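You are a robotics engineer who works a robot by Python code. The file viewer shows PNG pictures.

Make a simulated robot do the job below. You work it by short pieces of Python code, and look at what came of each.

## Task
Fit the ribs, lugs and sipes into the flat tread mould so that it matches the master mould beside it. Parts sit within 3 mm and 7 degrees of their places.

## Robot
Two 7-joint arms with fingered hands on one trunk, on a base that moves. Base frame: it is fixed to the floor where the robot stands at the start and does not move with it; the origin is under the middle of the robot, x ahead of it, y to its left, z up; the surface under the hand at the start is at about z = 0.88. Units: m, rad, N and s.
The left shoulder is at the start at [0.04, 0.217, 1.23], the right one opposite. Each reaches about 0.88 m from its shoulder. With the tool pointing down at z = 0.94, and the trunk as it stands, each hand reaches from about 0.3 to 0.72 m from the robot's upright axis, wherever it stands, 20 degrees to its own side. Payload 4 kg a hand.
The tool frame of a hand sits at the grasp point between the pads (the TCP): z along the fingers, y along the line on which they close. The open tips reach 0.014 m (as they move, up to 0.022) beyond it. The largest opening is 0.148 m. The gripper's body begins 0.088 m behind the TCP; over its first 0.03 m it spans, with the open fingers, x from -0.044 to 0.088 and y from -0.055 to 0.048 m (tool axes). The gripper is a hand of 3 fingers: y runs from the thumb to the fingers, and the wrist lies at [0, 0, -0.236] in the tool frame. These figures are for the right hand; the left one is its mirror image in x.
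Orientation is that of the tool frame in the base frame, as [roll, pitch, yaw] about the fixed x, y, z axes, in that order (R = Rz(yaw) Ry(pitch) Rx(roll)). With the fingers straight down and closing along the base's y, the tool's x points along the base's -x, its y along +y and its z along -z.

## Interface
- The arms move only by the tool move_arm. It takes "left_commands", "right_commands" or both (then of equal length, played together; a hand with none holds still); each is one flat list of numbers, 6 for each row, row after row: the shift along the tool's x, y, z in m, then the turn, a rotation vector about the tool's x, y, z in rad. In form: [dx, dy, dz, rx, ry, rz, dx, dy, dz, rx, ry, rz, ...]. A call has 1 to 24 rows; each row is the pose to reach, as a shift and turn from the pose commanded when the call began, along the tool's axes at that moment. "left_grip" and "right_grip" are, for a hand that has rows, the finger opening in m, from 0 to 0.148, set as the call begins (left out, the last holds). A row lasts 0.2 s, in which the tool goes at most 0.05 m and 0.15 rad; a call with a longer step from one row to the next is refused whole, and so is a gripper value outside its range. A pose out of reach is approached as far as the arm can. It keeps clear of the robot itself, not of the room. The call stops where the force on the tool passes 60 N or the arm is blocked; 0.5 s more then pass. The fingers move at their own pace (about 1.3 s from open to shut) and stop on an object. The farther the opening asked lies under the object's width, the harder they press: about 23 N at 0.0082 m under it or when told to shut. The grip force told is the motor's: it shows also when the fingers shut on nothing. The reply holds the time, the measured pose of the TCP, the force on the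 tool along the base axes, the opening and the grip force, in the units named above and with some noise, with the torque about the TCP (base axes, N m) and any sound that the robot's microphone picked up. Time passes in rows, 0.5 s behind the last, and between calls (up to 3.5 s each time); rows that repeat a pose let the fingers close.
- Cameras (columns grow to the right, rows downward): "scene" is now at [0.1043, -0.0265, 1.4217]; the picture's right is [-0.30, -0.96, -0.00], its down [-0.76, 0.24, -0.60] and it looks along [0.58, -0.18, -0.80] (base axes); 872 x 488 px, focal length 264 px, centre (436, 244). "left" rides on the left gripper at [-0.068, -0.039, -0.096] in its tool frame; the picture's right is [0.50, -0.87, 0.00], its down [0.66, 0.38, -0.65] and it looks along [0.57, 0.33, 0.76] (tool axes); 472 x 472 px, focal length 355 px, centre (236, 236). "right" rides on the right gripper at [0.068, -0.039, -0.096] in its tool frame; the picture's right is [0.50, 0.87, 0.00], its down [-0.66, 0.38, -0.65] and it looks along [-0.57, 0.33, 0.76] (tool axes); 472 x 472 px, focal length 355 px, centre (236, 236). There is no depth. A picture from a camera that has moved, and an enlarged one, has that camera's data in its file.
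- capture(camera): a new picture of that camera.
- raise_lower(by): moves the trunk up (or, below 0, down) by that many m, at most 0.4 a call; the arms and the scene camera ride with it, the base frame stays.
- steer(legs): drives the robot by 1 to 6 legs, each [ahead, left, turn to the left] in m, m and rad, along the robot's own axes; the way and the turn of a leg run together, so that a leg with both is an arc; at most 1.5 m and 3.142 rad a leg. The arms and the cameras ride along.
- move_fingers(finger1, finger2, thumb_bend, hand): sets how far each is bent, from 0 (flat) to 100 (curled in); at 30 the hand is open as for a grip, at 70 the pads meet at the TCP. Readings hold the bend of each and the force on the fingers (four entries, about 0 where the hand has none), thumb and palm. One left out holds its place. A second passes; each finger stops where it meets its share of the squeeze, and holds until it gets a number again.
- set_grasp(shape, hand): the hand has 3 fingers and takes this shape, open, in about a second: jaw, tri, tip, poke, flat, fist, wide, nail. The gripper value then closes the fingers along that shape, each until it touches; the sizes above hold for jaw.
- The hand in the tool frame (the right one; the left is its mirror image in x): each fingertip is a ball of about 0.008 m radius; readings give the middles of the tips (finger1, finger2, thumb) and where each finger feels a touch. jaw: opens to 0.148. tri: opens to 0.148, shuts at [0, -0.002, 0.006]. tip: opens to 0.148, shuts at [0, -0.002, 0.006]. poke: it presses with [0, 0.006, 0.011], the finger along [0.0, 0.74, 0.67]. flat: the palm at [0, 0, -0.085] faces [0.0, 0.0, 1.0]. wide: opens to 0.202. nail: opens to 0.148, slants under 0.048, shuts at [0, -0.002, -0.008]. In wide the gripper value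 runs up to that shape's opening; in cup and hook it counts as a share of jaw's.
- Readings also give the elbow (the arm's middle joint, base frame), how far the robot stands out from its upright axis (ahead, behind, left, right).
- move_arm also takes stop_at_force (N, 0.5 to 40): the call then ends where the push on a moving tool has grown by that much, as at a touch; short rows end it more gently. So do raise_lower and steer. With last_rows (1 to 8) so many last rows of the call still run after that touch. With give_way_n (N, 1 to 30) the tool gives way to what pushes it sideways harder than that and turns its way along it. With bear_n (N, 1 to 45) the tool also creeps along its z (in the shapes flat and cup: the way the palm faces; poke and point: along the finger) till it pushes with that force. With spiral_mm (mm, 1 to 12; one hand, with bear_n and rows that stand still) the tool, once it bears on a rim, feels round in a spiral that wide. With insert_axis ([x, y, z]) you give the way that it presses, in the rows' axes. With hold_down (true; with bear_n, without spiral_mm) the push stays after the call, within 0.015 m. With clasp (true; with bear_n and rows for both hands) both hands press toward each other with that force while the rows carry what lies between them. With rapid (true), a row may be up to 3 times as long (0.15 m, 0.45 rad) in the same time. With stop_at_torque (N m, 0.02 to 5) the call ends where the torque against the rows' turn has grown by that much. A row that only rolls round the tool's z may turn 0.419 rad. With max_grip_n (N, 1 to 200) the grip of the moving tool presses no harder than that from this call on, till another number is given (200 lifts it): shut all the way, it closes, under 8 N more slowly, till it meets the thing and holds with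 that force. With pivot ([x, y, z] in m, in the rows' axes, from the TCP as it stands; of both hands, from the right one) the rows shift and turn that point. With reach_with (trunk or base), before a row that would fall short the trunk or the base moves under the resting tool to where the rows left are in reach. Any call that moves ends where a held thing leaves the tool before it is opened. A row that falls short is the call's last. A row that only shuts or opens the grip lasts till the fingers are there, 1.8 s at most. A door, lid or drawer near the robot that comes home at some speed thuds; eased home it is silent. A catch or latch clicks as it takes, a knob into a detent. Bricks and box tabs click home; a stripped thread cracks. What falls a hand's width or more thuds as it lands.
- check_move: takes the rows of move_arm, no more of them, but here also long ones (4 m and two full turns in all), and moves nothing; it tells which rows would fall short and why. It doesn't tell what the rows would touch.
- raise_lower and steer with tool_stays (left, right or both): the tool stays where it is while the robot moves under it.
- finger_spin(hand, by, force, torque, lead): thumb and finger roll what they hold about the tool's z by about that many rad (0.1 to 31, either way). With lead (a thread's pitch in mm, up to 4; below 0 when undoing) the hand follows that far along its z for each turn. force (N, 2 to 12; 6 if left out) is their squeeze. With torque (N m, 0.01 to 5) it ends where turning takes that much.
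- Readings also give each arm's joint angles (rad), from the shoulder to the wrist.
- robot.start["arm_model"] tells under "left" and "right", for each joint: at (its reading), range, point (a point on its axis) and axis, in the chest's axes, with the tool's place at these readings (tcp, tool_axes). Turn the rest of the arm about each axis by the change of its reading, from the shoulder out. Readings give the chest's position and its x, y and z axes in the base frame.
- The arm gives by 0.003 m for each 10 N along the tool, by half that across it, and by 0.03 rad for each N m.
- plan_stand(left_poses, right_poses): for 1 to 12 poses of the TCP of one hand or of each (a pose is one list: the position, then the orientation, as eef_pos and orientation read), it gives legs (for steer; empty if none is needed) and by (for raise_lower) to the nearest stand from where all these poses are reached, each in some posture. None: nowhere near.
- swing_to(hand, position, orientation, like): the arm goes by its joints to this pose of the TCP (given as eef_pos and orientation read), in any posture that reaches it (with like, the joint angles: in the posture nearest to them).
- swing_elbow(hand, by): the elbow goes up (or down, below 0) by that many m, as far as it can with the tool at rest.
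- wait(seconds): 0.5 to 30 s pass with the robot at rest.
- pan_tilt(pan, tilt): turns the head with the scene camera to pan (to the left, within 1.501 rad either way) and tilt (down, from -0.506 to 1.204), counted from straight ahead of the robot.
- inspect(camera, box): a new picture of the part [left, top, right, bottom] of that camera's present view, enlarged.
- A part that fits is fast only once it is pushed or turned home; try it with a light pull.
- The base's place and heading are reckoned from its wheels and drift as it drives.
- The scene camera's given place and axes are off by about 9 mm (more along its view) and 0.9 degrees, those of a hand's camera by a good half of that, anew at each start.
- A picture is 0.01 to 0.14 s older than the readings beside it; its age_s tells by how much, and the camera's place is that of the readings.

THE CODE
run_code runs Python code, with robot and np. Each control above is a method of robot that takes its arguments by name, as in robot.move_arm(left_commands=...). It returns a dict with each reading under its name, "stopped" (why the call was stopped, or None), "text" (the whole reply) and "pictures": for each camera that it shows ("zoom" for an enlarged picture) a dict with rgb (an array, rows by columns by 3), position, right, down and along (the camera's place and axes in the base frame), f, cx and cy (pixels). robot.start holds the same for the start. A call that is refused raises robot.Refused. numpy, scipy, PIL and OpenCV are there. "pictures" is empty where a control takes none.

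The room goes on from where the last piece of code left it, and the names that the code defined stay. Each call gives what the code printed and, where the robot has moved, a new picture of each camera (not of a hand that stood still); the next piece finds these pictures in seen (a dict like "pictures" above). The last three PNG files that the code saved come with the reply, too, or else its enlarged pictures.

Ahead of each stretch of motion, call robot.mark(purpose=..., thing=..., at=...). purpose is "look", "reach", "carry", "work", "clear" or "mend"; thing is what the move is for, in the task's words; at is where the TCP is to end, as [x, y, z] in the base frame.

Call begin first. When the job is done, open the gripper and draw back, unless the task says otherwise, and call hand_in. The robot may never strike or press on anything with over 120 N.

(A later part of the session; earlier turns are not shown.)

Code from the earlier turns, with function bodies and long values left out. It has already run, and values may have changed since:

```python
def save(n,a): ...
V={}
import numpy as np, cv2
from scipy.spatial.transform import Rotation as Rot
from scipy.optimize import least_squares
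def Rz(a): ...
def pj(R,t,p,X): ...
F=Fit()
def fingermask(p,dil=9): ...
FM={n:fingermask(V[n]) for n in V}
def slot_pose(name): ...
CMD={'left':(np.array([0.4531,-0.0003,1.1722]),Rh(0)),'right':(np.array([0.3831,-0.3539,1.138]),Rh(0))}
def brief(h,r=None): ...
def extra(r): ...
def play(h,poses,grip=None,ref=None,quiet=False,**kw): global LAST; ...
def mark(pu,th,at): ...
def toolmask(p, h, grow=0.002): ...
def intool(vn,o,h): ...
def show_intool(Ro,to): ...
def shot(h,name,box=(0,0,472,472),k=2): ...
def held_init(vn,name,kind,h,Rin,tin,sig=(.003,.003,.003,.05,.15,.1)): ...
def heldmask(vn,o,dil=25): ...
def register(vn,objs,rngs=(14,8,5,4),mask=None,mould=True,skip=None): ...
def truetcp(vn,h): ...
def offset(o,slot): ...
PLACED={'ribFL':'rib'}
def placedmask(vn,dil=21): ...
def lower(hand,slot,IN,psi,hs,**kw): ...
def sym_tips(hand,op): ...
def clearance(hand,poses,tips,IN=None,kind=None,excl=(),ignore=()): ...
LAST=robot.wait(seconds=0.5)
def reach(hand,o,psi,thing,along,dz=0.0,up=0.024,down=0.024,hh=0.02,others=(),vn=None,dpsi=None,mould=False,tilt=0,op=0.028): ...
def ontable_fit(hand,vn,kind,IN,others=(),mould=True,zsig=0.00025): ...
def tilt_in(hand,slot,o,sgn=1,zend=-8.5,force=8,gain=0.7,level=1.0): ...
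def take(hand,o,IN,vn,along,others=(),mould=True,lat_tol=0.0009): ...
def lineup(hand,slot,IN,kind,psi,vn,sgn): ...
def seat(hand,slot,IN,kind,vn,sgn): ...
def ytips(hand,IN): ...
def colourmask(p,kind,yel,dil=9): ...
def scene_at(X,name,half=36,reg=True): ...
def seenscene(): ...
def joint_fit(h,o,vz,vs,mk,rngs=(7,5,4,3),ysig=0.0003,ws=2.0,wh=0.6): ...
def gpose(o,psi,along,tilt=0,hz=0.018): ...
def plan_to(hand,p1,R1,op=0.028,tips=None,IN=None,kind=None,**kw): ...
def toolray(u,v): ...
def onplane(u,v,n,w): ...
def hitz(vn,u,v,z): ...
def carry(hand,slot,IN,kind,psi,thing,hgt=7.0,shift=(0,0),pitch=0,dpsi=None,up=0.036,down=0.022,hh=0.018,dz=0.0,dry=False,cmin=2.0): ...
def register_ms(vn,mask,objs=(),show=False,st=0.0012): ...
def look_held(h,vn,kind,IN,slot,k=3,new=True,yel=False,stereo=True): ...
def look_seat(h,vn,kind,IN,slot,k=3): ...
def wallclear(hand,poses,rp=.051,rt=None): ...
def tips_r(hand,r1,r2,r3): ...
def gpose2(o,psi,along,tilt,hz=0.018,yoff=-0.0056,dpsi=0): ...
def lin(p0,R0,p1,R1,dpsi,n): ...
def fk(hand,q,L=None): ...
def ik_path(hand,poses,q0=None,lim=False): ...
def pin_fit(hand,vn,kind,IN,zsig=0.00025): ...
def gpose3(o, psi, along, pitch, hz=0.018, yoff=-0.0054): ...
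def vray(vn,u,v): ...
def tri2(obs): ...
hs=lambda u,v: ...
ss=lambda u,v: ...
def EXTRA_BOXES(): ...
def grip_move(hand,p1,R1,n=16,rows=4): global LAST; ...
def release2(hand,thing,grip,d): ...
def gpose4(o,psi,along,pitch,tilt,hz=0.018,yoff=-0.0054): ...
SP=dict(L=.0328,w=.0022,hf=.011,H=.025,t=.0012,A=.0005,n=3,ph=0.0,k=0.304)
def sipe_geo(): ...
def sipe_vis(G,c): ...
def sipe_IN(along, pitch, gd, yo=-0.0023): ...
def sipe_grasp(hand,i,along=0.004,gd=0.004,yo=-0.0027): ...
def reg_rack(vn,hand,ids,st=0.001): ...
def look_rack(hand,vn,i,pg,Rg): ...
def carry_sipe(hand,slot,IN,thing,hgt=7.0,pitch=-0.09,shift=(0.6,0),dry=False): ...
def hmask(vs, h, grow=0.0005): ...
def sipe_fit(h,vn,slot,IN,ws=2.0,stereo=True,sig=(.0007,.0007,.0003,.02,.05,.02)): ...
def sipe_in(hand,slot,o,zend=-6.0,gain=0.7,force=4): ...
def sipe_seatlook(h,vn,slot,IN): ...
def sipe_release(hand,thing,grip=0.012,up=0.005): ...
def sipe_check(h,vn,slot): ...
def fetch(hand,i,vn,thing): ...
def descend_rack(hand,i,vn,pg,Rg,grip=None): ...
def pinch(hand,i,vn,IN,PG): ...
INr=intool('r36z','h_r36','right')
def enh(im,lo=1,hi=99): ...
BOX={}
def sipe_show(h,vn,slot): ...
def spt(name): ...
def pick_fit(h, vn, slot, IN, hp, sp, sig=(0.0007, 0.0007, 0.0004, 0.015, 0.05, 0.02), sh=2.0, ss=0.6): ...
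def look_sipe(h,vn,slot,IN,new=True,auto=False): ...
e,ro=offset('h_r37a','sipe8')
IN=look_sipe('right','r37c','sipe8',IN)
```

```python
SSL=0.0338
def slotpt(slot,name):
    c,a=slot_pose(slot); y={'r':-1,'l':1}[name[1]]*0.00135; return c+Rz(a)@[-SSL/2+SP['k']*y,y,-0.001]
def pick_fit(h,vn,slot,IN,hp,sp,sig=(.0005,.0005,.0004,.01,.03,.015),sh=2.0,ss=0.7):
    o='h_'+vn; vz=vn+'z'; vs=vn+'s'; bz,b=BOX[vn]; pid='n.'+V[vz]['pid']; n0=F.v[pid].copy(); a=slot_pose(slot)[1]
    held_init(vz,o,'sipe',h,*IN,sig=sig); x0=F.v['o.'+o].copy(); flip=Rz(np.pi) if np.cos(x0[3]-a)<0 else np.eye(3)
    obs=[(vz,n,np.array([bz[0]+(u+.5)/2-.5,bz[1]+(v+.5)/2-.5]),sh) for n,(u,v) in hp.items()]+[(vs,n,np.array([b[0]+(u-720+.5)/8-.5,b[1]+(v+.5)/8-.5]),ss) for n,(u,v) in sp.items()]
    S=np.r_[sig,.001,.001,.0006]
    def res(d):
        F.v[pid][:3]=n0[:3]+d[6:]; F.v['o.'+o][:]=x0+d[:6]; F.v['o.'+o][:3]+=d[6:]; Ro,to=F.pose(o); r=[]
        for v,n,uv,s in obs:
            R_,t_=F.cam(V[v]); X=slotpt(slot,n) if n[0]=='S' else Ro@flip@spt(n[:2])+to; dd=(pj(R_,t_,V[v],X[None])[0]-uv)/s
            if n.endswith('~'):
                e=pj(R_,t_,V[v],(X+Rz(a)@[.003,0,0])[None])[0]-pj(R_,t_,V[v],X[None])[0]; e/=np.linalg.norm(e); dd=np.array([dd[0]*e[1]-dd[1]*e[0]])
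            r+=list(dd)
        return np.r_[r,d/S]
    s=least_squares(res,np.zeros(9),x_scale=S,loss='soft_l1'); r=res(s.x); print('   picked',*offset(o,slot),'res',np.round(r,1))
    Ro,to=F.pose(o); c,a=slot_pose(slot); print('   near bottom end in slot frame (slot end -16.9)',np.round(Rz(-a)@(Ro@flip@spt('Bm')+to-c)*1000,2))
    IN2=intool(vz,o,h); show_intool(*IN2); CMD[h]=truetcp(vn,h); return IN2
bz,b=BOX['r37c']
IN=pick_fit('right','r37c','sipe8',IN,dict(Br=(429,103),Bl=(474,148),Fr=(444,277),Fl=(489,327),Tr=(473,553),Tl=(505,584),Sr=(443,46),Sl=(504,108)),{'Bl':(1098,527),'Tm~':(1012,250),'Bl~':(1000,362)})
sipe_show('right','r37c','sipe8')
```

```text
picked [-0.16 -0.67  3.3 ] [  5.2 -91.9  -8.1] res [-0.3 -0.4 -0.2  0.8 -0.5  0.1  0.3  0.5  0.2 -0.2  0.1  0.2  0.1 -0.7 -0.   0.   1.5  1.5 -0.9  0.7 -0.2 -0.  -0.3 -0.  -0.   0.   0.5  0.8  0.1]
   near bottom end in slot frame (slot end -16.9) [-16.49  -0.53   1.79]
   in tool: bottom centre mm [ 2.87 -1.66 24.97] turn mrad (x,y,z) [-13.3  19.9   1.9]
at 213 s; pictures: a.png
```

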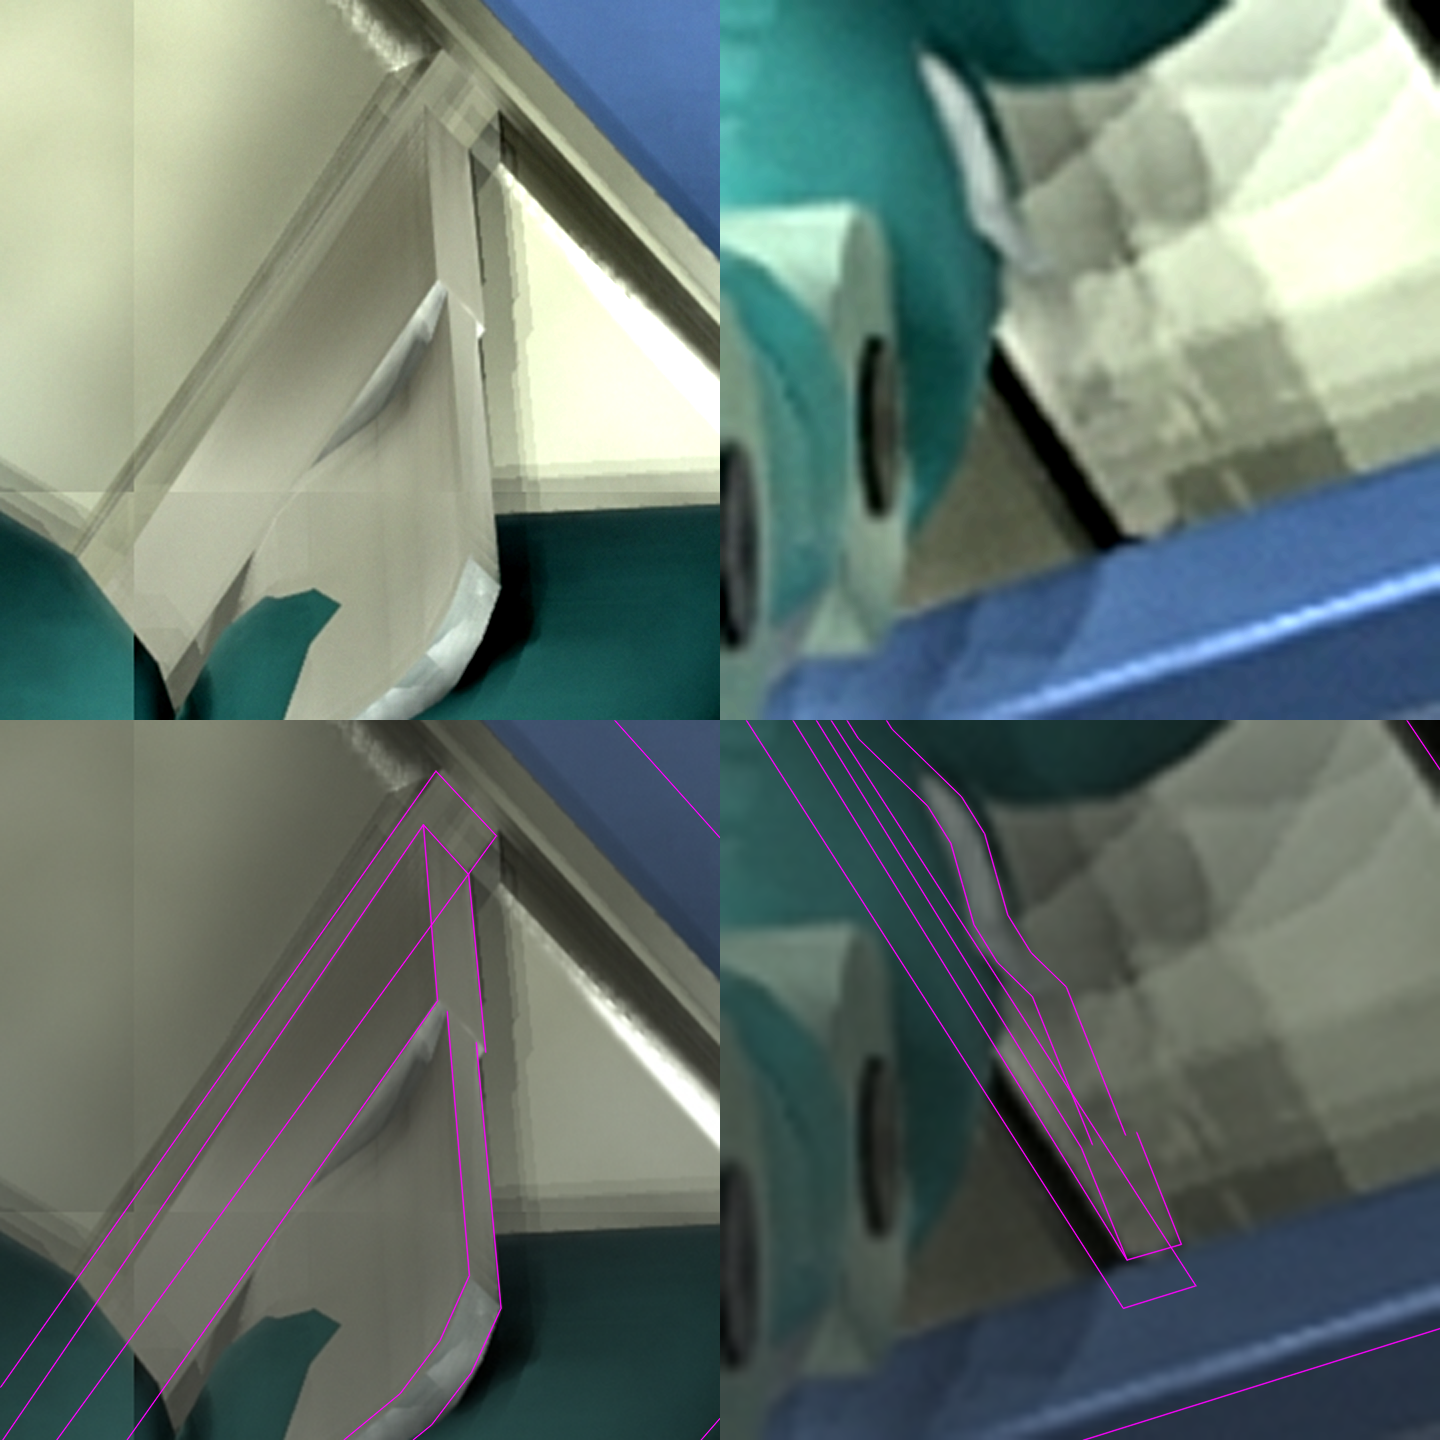

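```python
def sipe_seatlook(h,vn,slot,IN):
    o='h_'+vn; shot(h,vn,k=3); held_init(vn,o,'sipe',h,*IN); register(vn,[],rngs=(16,12,8),mask=FM[vn]|heldmask(vn,o,35)|placedmask(vn,35)); held_init(vn,o,'sipe',h,*IN)
    print('   reg',*register_ms(vn,FM[vn]|heldmask(vn,o,30)|placedmask(vn),st=0.0009)); vz=vn+'z'
    shot(h,vz,box=(165,90,313,238) if h=='right' else (160,105,308,253),k=6); FM[vz]=toolmask(V[vz],h,-0.0008)|fingermask(V[vz],13); scene_at(slot_pose(slot)[0],vn+'s')
    held_init(vz,o,'sipe',h,*IN,sig=(.001,.001,.001,.03,.08,.08)); print('   if unmoved in hand',*offset(o,slot)); tt=truetcp(vn,h)
    print('   true - cmd mm',np.round((tt[0]-CMD[h][0])*1000,2)); CMD[h]=tt; sipe_show(h,vn,slot)
sipe_in('right','sipe8','h_r37c',zend=-5.8,gain=0.9)
sipe_seatlook('right','r37d','sipe8',IN)
```

```text
[(('fingers', 'ribNR'), 0.1, 0), (('fingers', 'sipe7'), 1.0, 0), (('fingers', 'ribFR'), 3.6, 0), (('fingers', 'plate'), 4.7, 0)]
t 215.4 right p [ 0.4643 -0.211   0.9225] psi 19.21 z-axis [ 0.0187 -0.0111] F [0.3, -0.5, -0.1] T [-0.03, -0.03, 0.0] w 0.002 g 14.3 stop None
   >> right joints allow a turn about the tool's z of: [1.047, -5.585]
   err mm [-0.36  0.38 -0.34] mrad [-9.5  2.9  1.8] rows 9
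   reg (138, 0.88, 0.96) [ 1.21  0.71 -0.32  1.91  1.29  2.14]
   if unmoved in hand [ 0.72  0.29 -6.04] [-1.8  6.2 -4.1]
   true - cmd mm [ 0.66  0.73 -0.27]
at 215 s; pictures: scene, right, a.png
```

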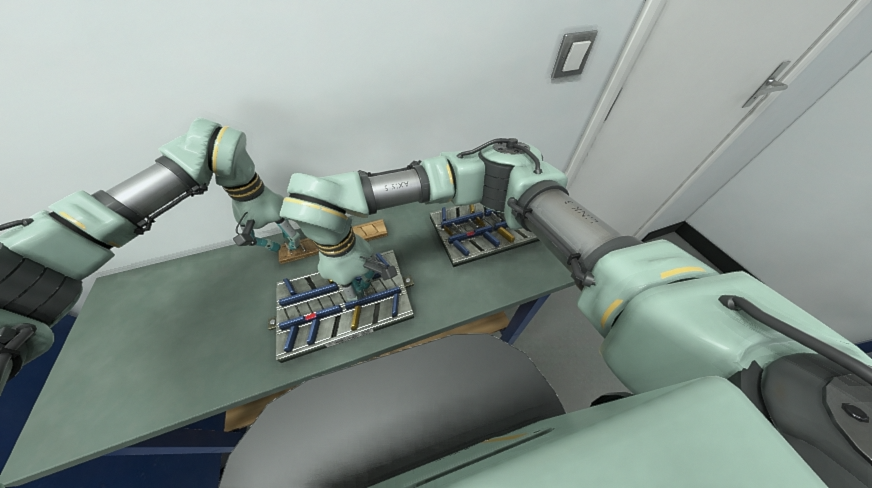

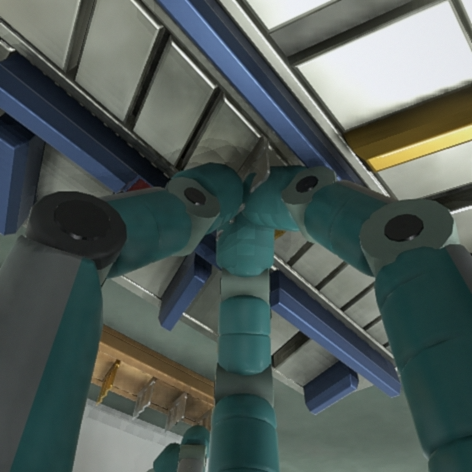

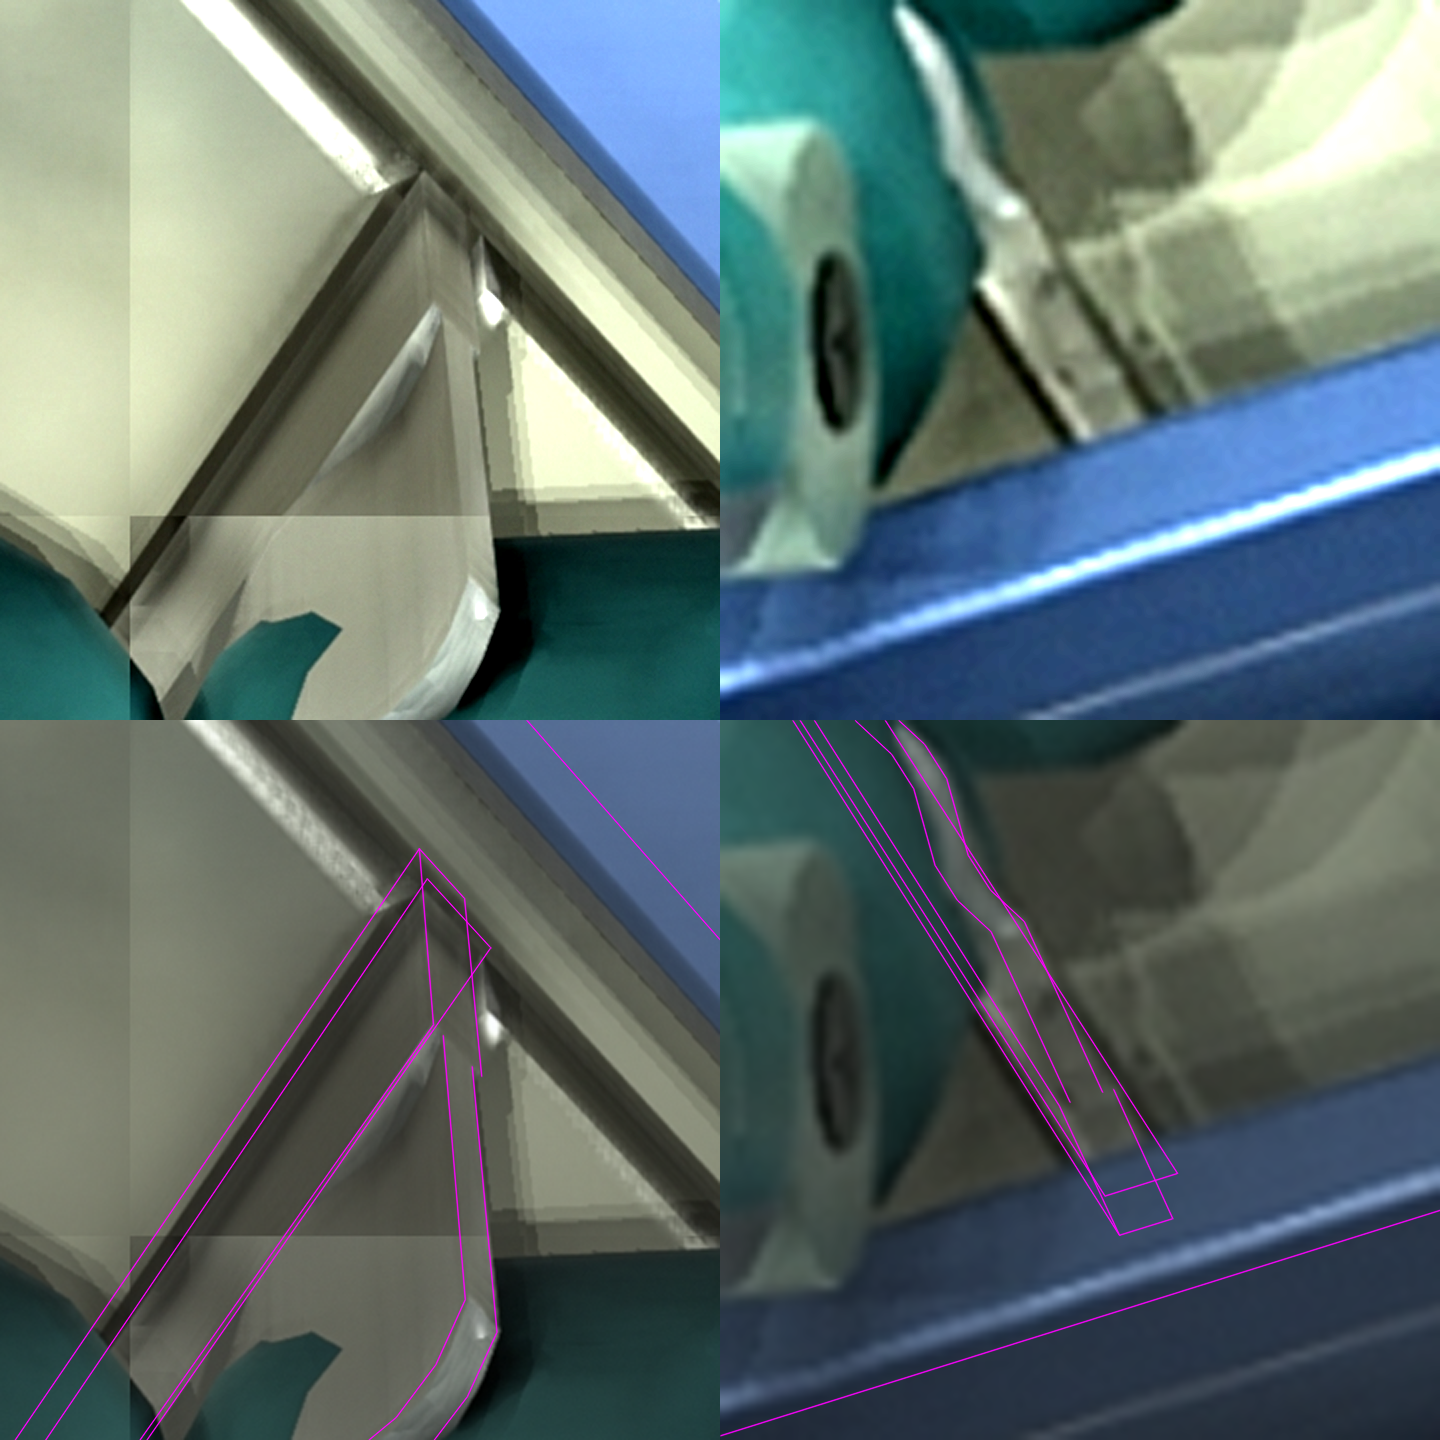

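```python
def sipe_release(hand,thing,grip=0.011,up=0.006,dy=0.0005):
    p0,R0=CMD[hand]; ey=R0[:,1]*[1,1,0]; mark('clear',thing,p0+[0,0,.025])
    poses=[(p0+ey*y*dy+[0,0,z*up],R0) for y,z in((0,0),(.3,.2),(.7,.65),(1,1))]
    print(clearance(hand,poses[-1:],sym_tips(hand,grip)))
    play(hand,poses,grip=grip,ref=CMD[hand],quiet=True); CMD[hand]=poses[-1]; brief(hand); extra(LAST); print('   tips',LAST[hand+'_fingertips'],LAST[hand+'_finger forces'])
sipe_release('right','silver sipe'); PLACED['sipe8']='sipe'
sipe_check('right','r37e','sipe8')
```

```text
[(('fingers', 'ribNR'), 1.8, 0), (('fingers', 'sipe7'), 1.9, 0), (('fingers', 'ribFR'), 2.6, 0), (('fingers', 'plate'), 11.0, 0)]
t 217.2 right p [ 0.4641 -0.2094  0.9277] psi 19.21 z-axis [ 0.0187 -0.0111] F [0.2, -0.2, -0.2] T [0.01, -0.02, 0.01] w 0.0119 g 0.1 stop None
   >> right joints allow a turn about the tool's z of: [1.047, -5.585]
   tips [[0.0108, 0.0069, 0.0059], [-0.0111, 0.007, 0.0061], [0.0005, -0.0126, 0.0051]] [0.0, 0.0, 0.0, 0.0, 0.0, 0.0]
   reg (148, 0.67, 0.88) [ 0.25 -0.32 -0.92  0.62 -1.36 -4.58]
   hand 0.72 [-0.1   0.12 -9.44] [ 1.8 -7.4  4.5]
at 217 s; pictures: scene, right, a.png
```

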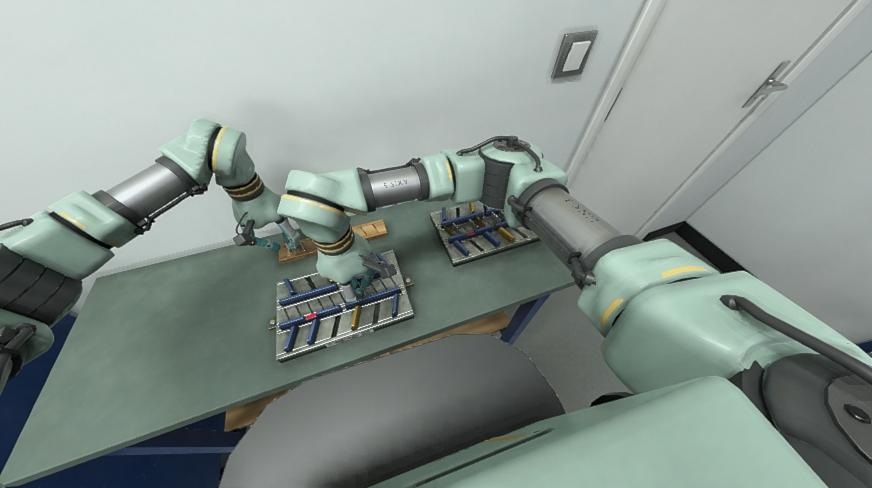

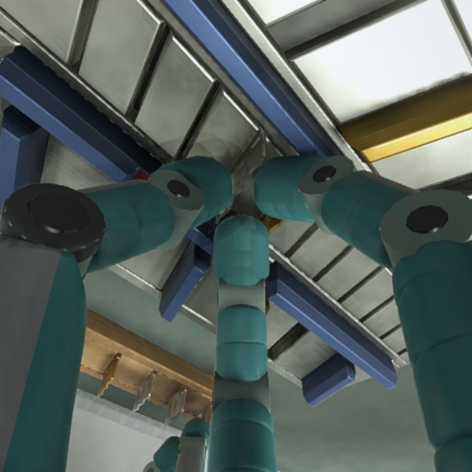

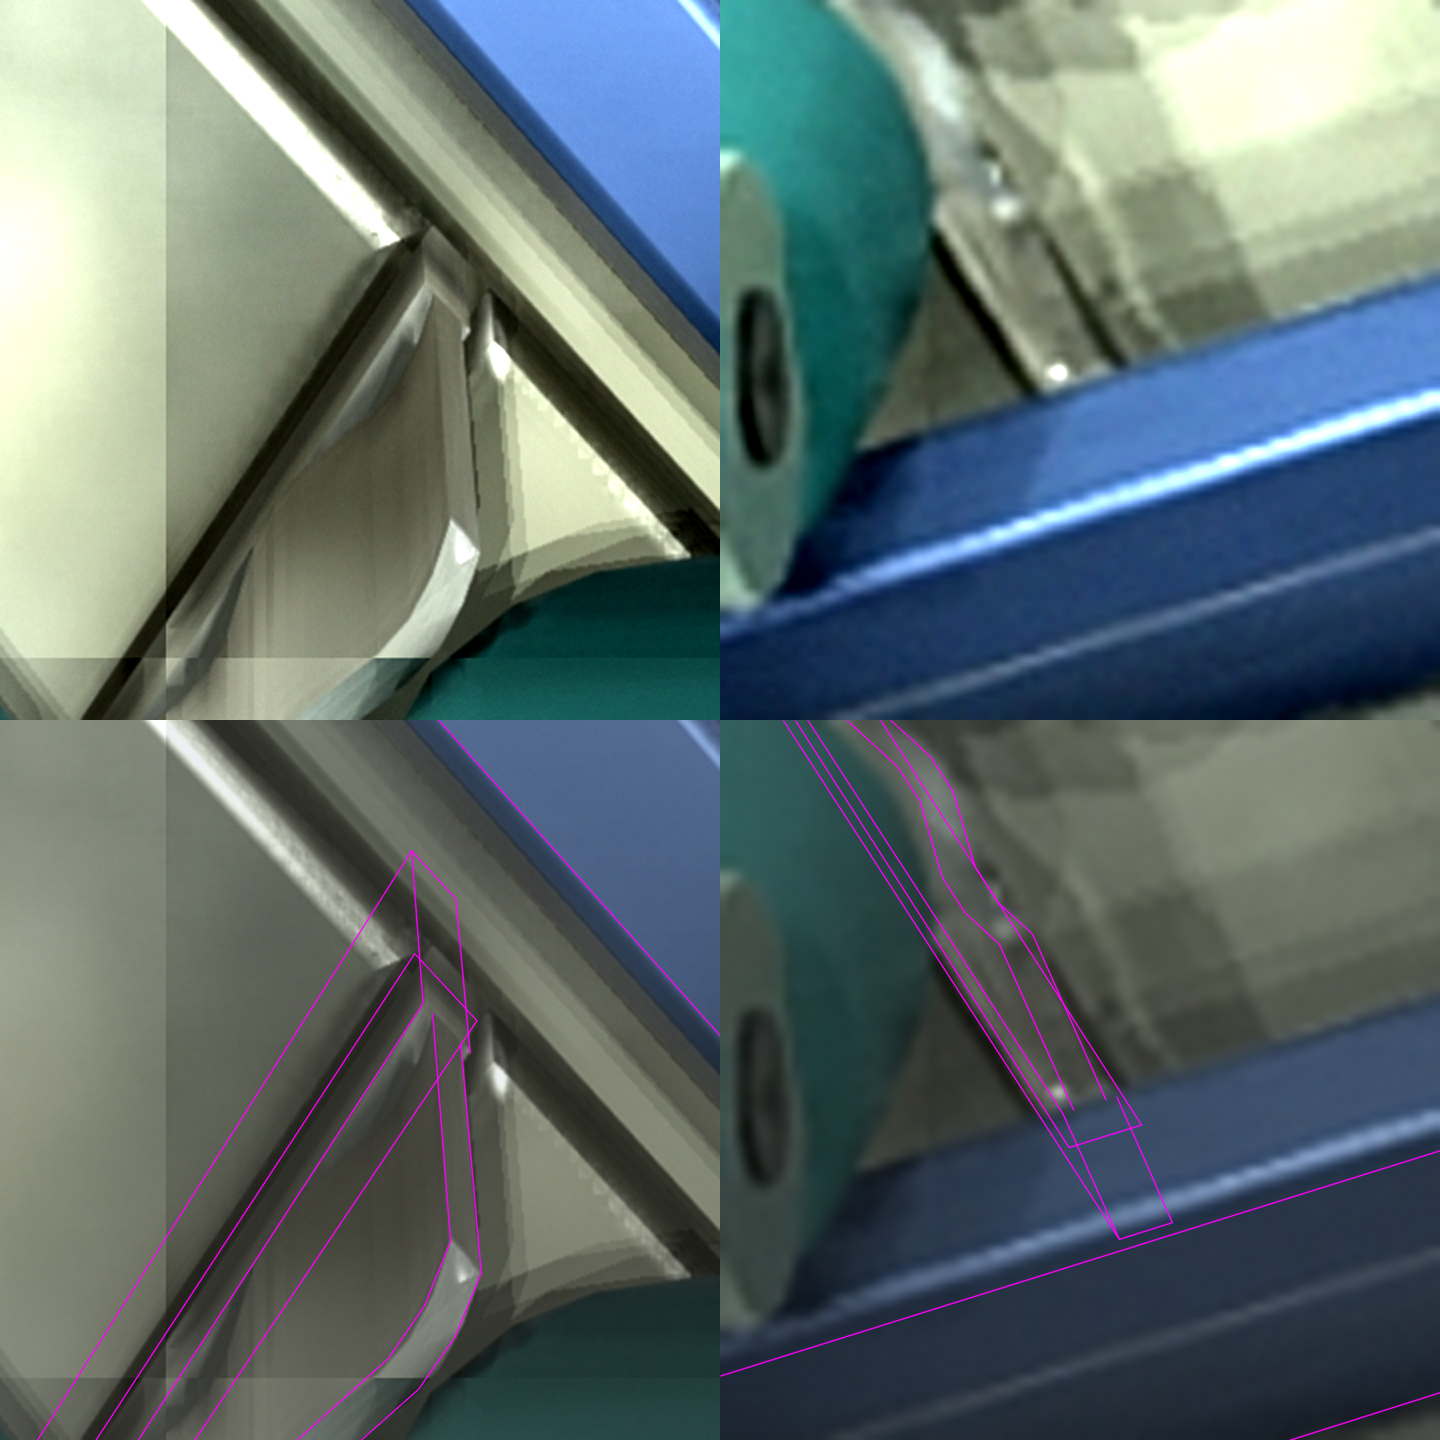

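```python
IN,PG=fetch('right',6,'r38','gold sipe')
```

```text
rows 9 clear [(('fingers', 'ribNR'), 0.9, 0), (('fingers', 'sipe7'), 1.7, 0), (('fingers', 'ribFR'), 3.0, 0), (('fingers', 'sipe8'), 4.0, 0)] wall (27.3, 'wrist', 31, 36)
   z [np.float64(0.943), np.float64(0.949), np.float64(0.95), np.float64(0.949), np.float64(0.948), np.float64(0.946), np.float64(0.943), np.float64(0.937), np.float64(0.927)]
   every row is in reach
t 219.5 right p [ 0.6422 -0.2014  0.9259] psi 19.80 z-axis [ 0.0031 -0.0027] F [-0.2, 0.2, -0.2] T [0.02, 0.04, -0.01] w 0.0214 g 0.0 stop None
   >> right joints allow a turn about the tool's z of: [1.571, -4.538]
   err mm [ 1.68  2.47 -1.4 ] mrad [-2.7 -3.1  8.6] rows 9
reg 284 0.48 [ 0.27 -0.32 -0.43 -0.13 -0.8   0.27]
   in tool: bottom centre mm [ 5.45 -3.31 39.89] turn mrad (x,y,z) [-5.8  1.8  9.1]
   off target mm [ -2.05   1.19 -14.68] mrad [ 5.8 -1.8 -9.1]
t 220.6 right p [ 0.641  -0.2036  0.9114] psi 19.23 z-axis [-0.0031  0.0059] F [-0.3, -0.7, 0.0] T [-0.02, 0.02, 0.0] w 0.0214 g 0.0 stop None
   >> right joints allow a turn about the tool's z of: [1.571, -4.538]
   err mm [0.48 0.27 0.1 ] mrad [ 5.9  3.1 -1.4] rows 3
reg 317 0.47 [ 0.65  0.14  0.04 -0.53 -0.59  0.77]
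   in tool: bottom centre mm [ 4.3  -2.35 26.23] turn mrad (x,y,z) [ 5.3 -1.8  0.5]
   off target mm [-1.05 -0.18 -1.03] mrad [-5.3  1.8 -0.5]
at 221 s; pictures: scene, right, a.png
```

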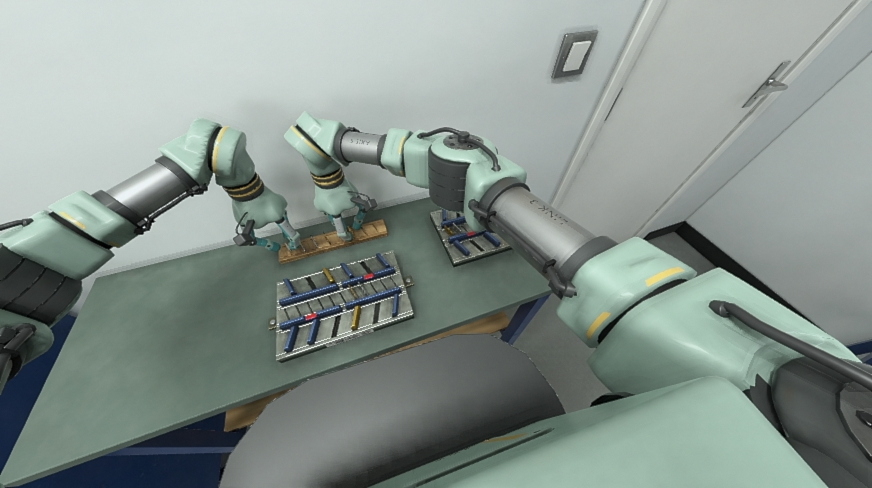

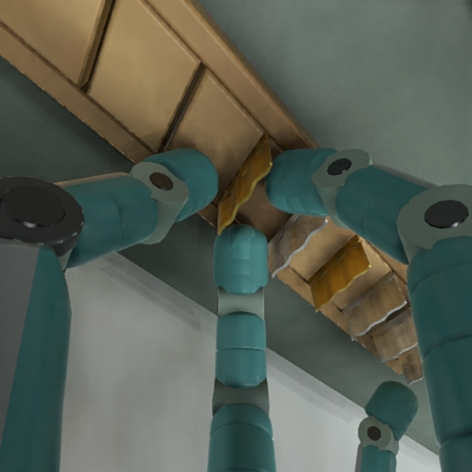

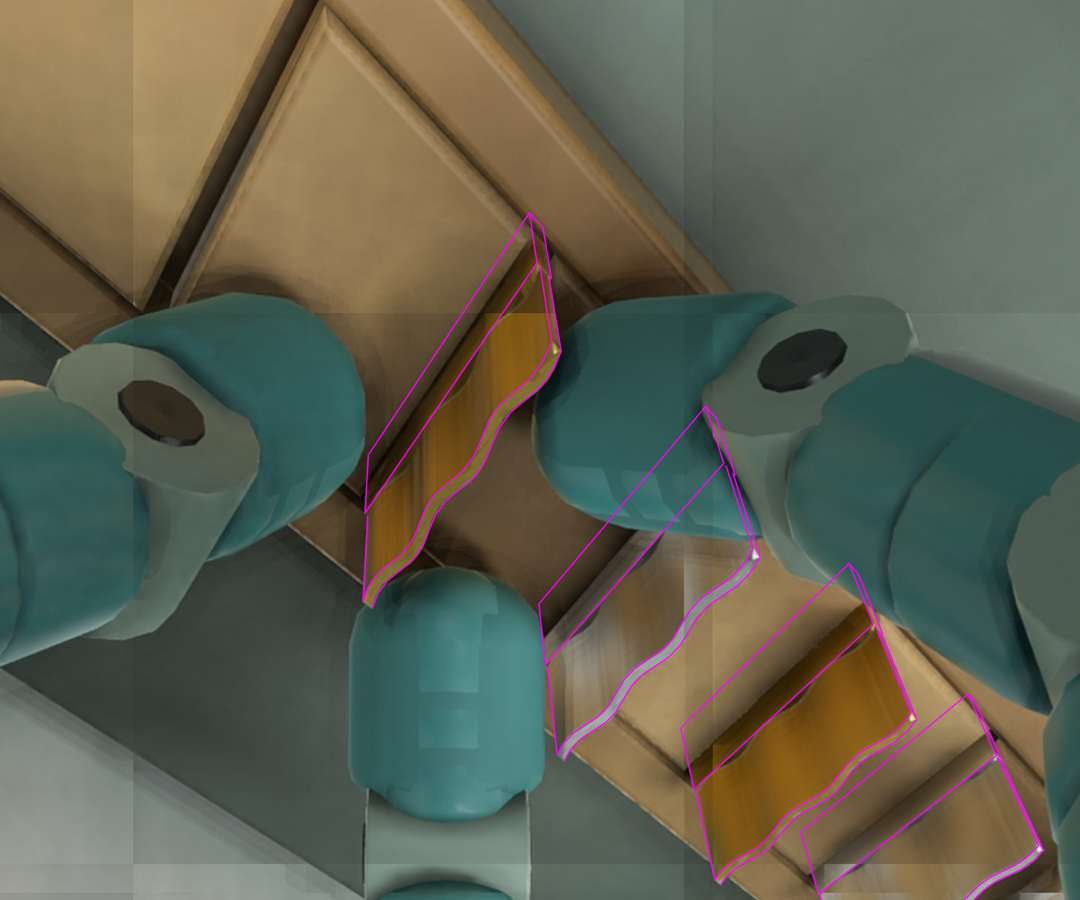

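```python
sipe_grasp.__defaults__=(0.0035,0.0034,-0.0024)
PG=sipe_grasp('right',6)
IN=pinch('right',6,'r39',IN,PG)
assert LAST['right_finger forces'][4]>8
carry_sipe('right','sipe11',IN,'gold sipe')
IN=look_sipe('right','r40a','sipe11',IN,auto=True)
```

```text
t 222.1 right p [ 0.6409 -0.2037  0.9115] psi 19.23 z-axis [-0.0031  0.0059] F [-0.2, -0.3, -0.8] T [0.01, 0.0, 0.02] w 0.0047 g 14.1 stop None
   tips [[0.0049, 0.0043, 0.0041], [-0.006, 0.0043, 0.0054], [0.0006, -0.0088, 0.0056]] [0.1, 0.0, 0.1, 0.0, 12.4, 0.0] [None, None, [0.0008, -0.004, 0.0047]]
   shift [0. 0. 0.] [-0.21, 0.05, -0.01]
   reg 131 0.47 [ 0.8   0.03  0.04 -0.81 -0.43  0.93]
   fit (49, np.float64(0.64)) [ 0.1  0.4  0.1 15.3 38.4  6.6]
   in tool: bottom centre mm [ 4.1  -1.79 26.22] turn mrad (x,y,z) [-33.2   5.  -14.8]
11 [(('part', 'ribFR'), 5.1, 34), (('part', 'plate'), 5.5, 34), (('part', 'ribNR'), 6.3, 32), (('part', 'rack'), 11.8, 0)] (25.4, 'wrist', 0, 44) [0.916, 0.924, 0.941, 0.956, 0.958, 0.958, 0.958, 0.957, 0.955, 0.947, 0.937]
t 225.5 right p [ 0.4667 -0.2754  0.935 ] psi 18.43 z-axis [0.0987 0.0009] F [-1.2, 0.4, -0.5] T [0.03, -0.02, -0.01] w 0.0047 g 14.3 stop None
   >> right joints allow a turn about the tool's z of: [1.047, -5.76]
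   err mm [-0.54  1.26 -2.06] mrad [ 0.8  1.5 -0.6] rows 11
   tips [[0.0056, 0.0051, 0.0041], [-0.006, 0.0043, 0.0054], [0.0006, -0.0088, 0.0056]]
   reg (58, 0.39, 0.7) [ 1.45  0.91 -0.63  2.45  0.45 -0.02]
   true - cmd mm [ 0.75  2.41 -1.55] mrad [ 2.1  1.5 -0.5]
   as before [2.08 2.08 5.45] [  2.5 -89.2  -0.6] 
   hand only [2.31 2.19 5.47] [ 11.1 -88.3 -13.6] 0.78 (64, np.float64(0.53))
   joint [2.45 2.24 5.34] [ 11.4 -88.7 -16.5] scene pts (18, 1.16, 1.2) scene reg (36, 1.0, 0.93)
   in tool: bottom centre mm [ 3.75 -1.63 26.36] turn mrad (x,y,z) [-41.4   5.8   1.4]
at 225 s; pictures: scene, right, b.png, a.png
```

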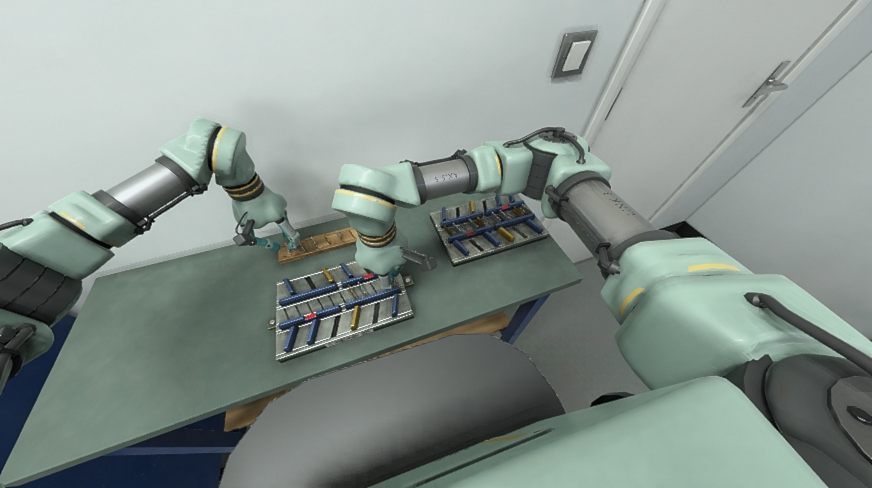

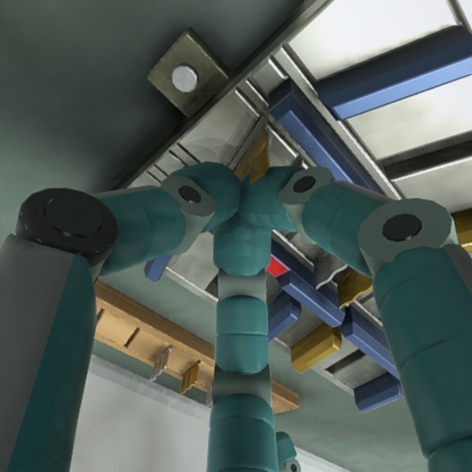

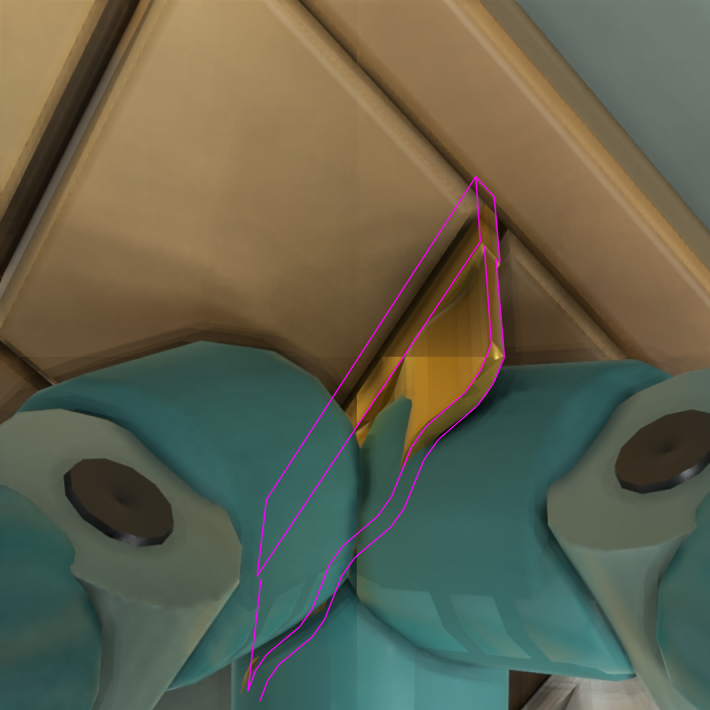

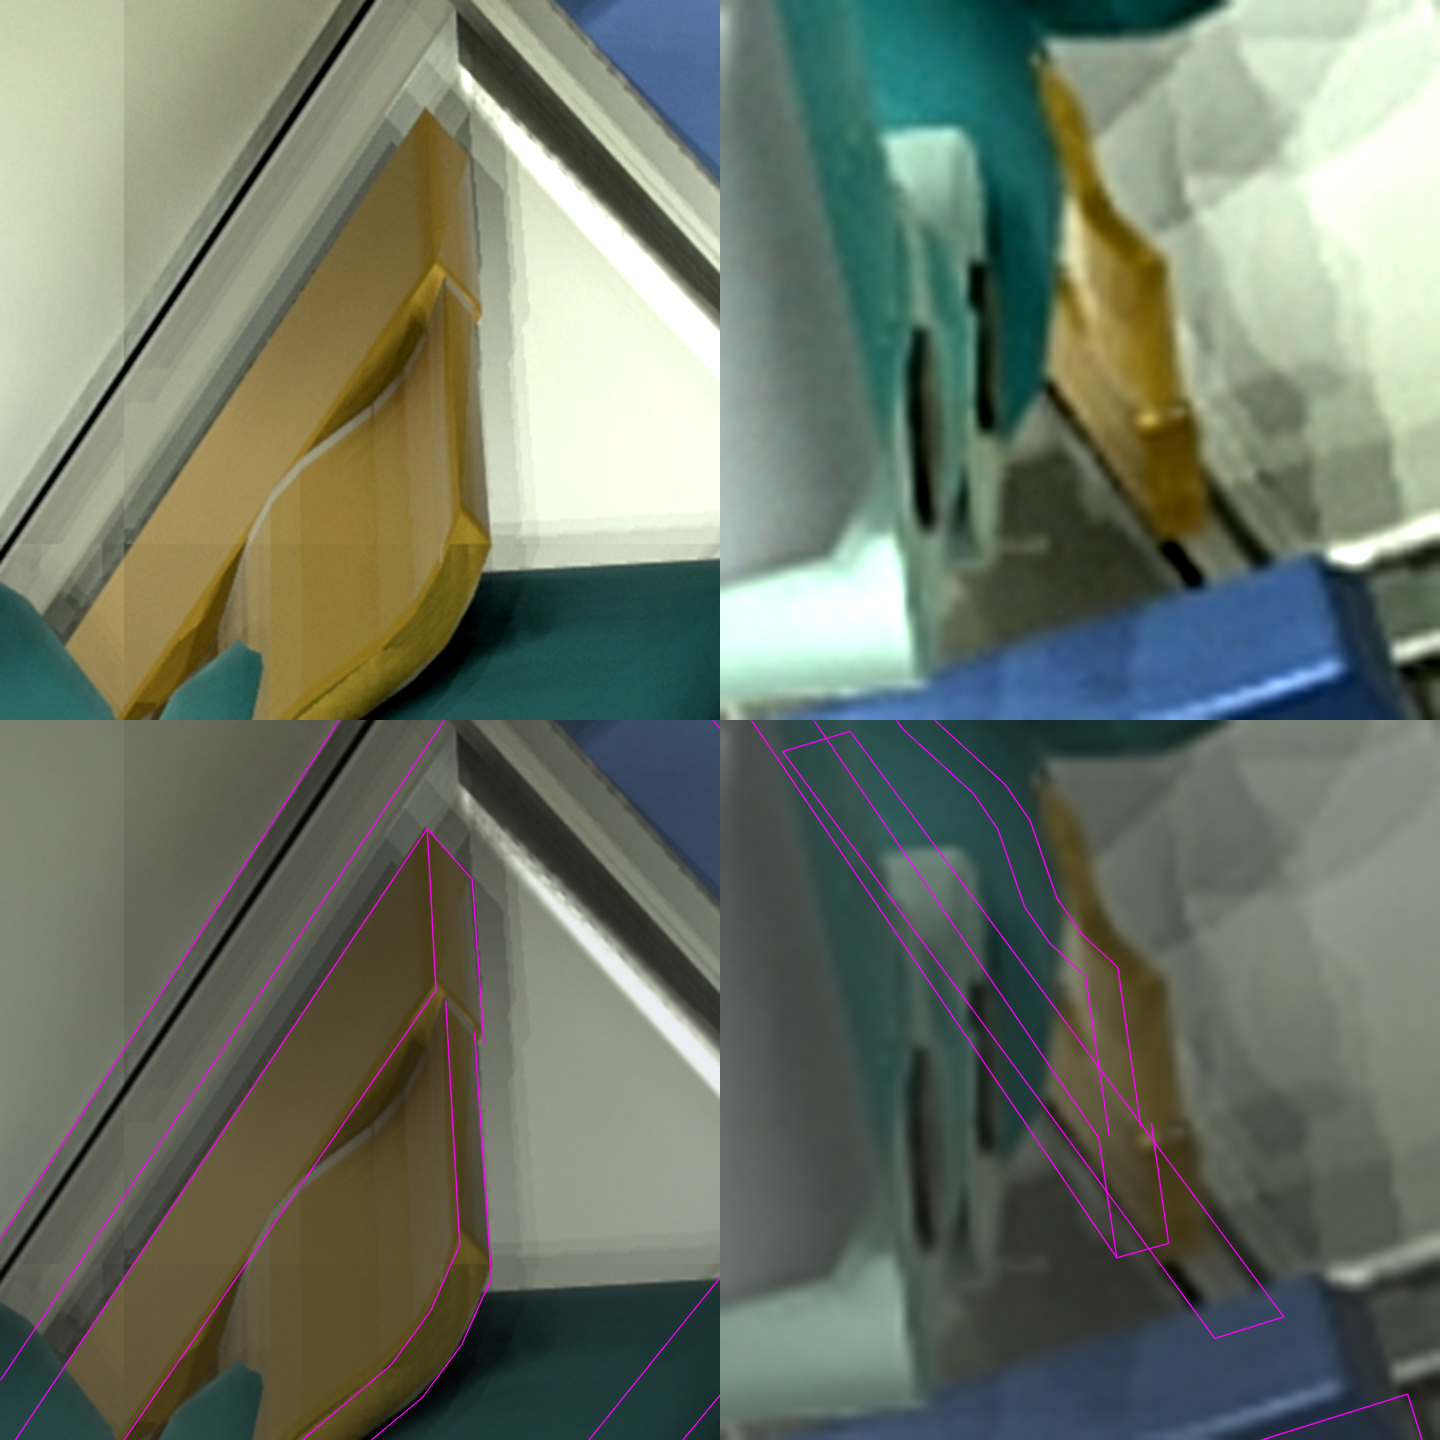

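```python
IN=pick_fit('right','r40a','sipe11',IN,dict(Br=(427,108),Bl=(470,156),Fr=(438,263),Fl=(483,312),Tr=(460,511),Tl=(491,541),Sl=(457,12)),dict(Bl=(1155,543),Br=(1205,527),Fl=(1140,422),Fr=(1190,408),Tm=(1150,265)))
e,ro=offset('h_r40a','sipe11'); assert abs(e[1])<3.5 and e[2]>4
lower('right','sipe11',IN,19,[((e[2]+3)/2,(0.7,0.1*e[1]),-0.09),(3.0,(0.7,0.1*e[1]),-0.09)])
IN=look_sipe('right','r40b','sipe11',IN)
```

```text
picked [0.96 1.43 6.46] [  17.5 -101.5  -15.6] res [-0.3 -0.4  0.2  0.4 -0.8 -0.1  0.   1.  -0.1 -0.5  0.1  0.6  1.1 -1.9 -0.   0.4  0.3  0.8  0.1  0.9  0.6  0.8 -0.2 -0.3 -0.  -0.2  0.5  0.1  0.2 -0.8 -1.1
 -1.2  1.6]
   near bottom end in slot frame (slot end -16.9) [-15.35   1.7    4.8 ]
   in tool: bottom centre mm [ 3.77 -1.72 26.17] turn mrad (x,y,z) [-47.6  -6.9   1. ]
t 226.3 right p [ 0.4664 -0.2773  0.9324] psi 18.95 z-axis [ 0.0941 -0.0155] F [-0.1, -0.4, -0.7] T [-0.01, 0.0, 0.0] w 0.0047 g 14.4 stop None
   >> right joints allow a turn about the tool's z of: [1.047, -5.76]
   err mm [-0.72 -1.13 -0.52] mrad [ 2.3 -0.2 -6.1] rows 2
   reg (39, 0.31, 0.35) [ 0.14  1.09  0.48 -1.17  0.34 -1.06]
   true - cmd mm [-1.17 -0.27  1.27] mrad [ 0.3  0.7 -6.6]
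   as before [-0.53  0.3   4.27] [  0.2 -89.5  -6.6] scene reg (33, 0.88, 0.95)
at 226 s; pictures: scene, a.png
```

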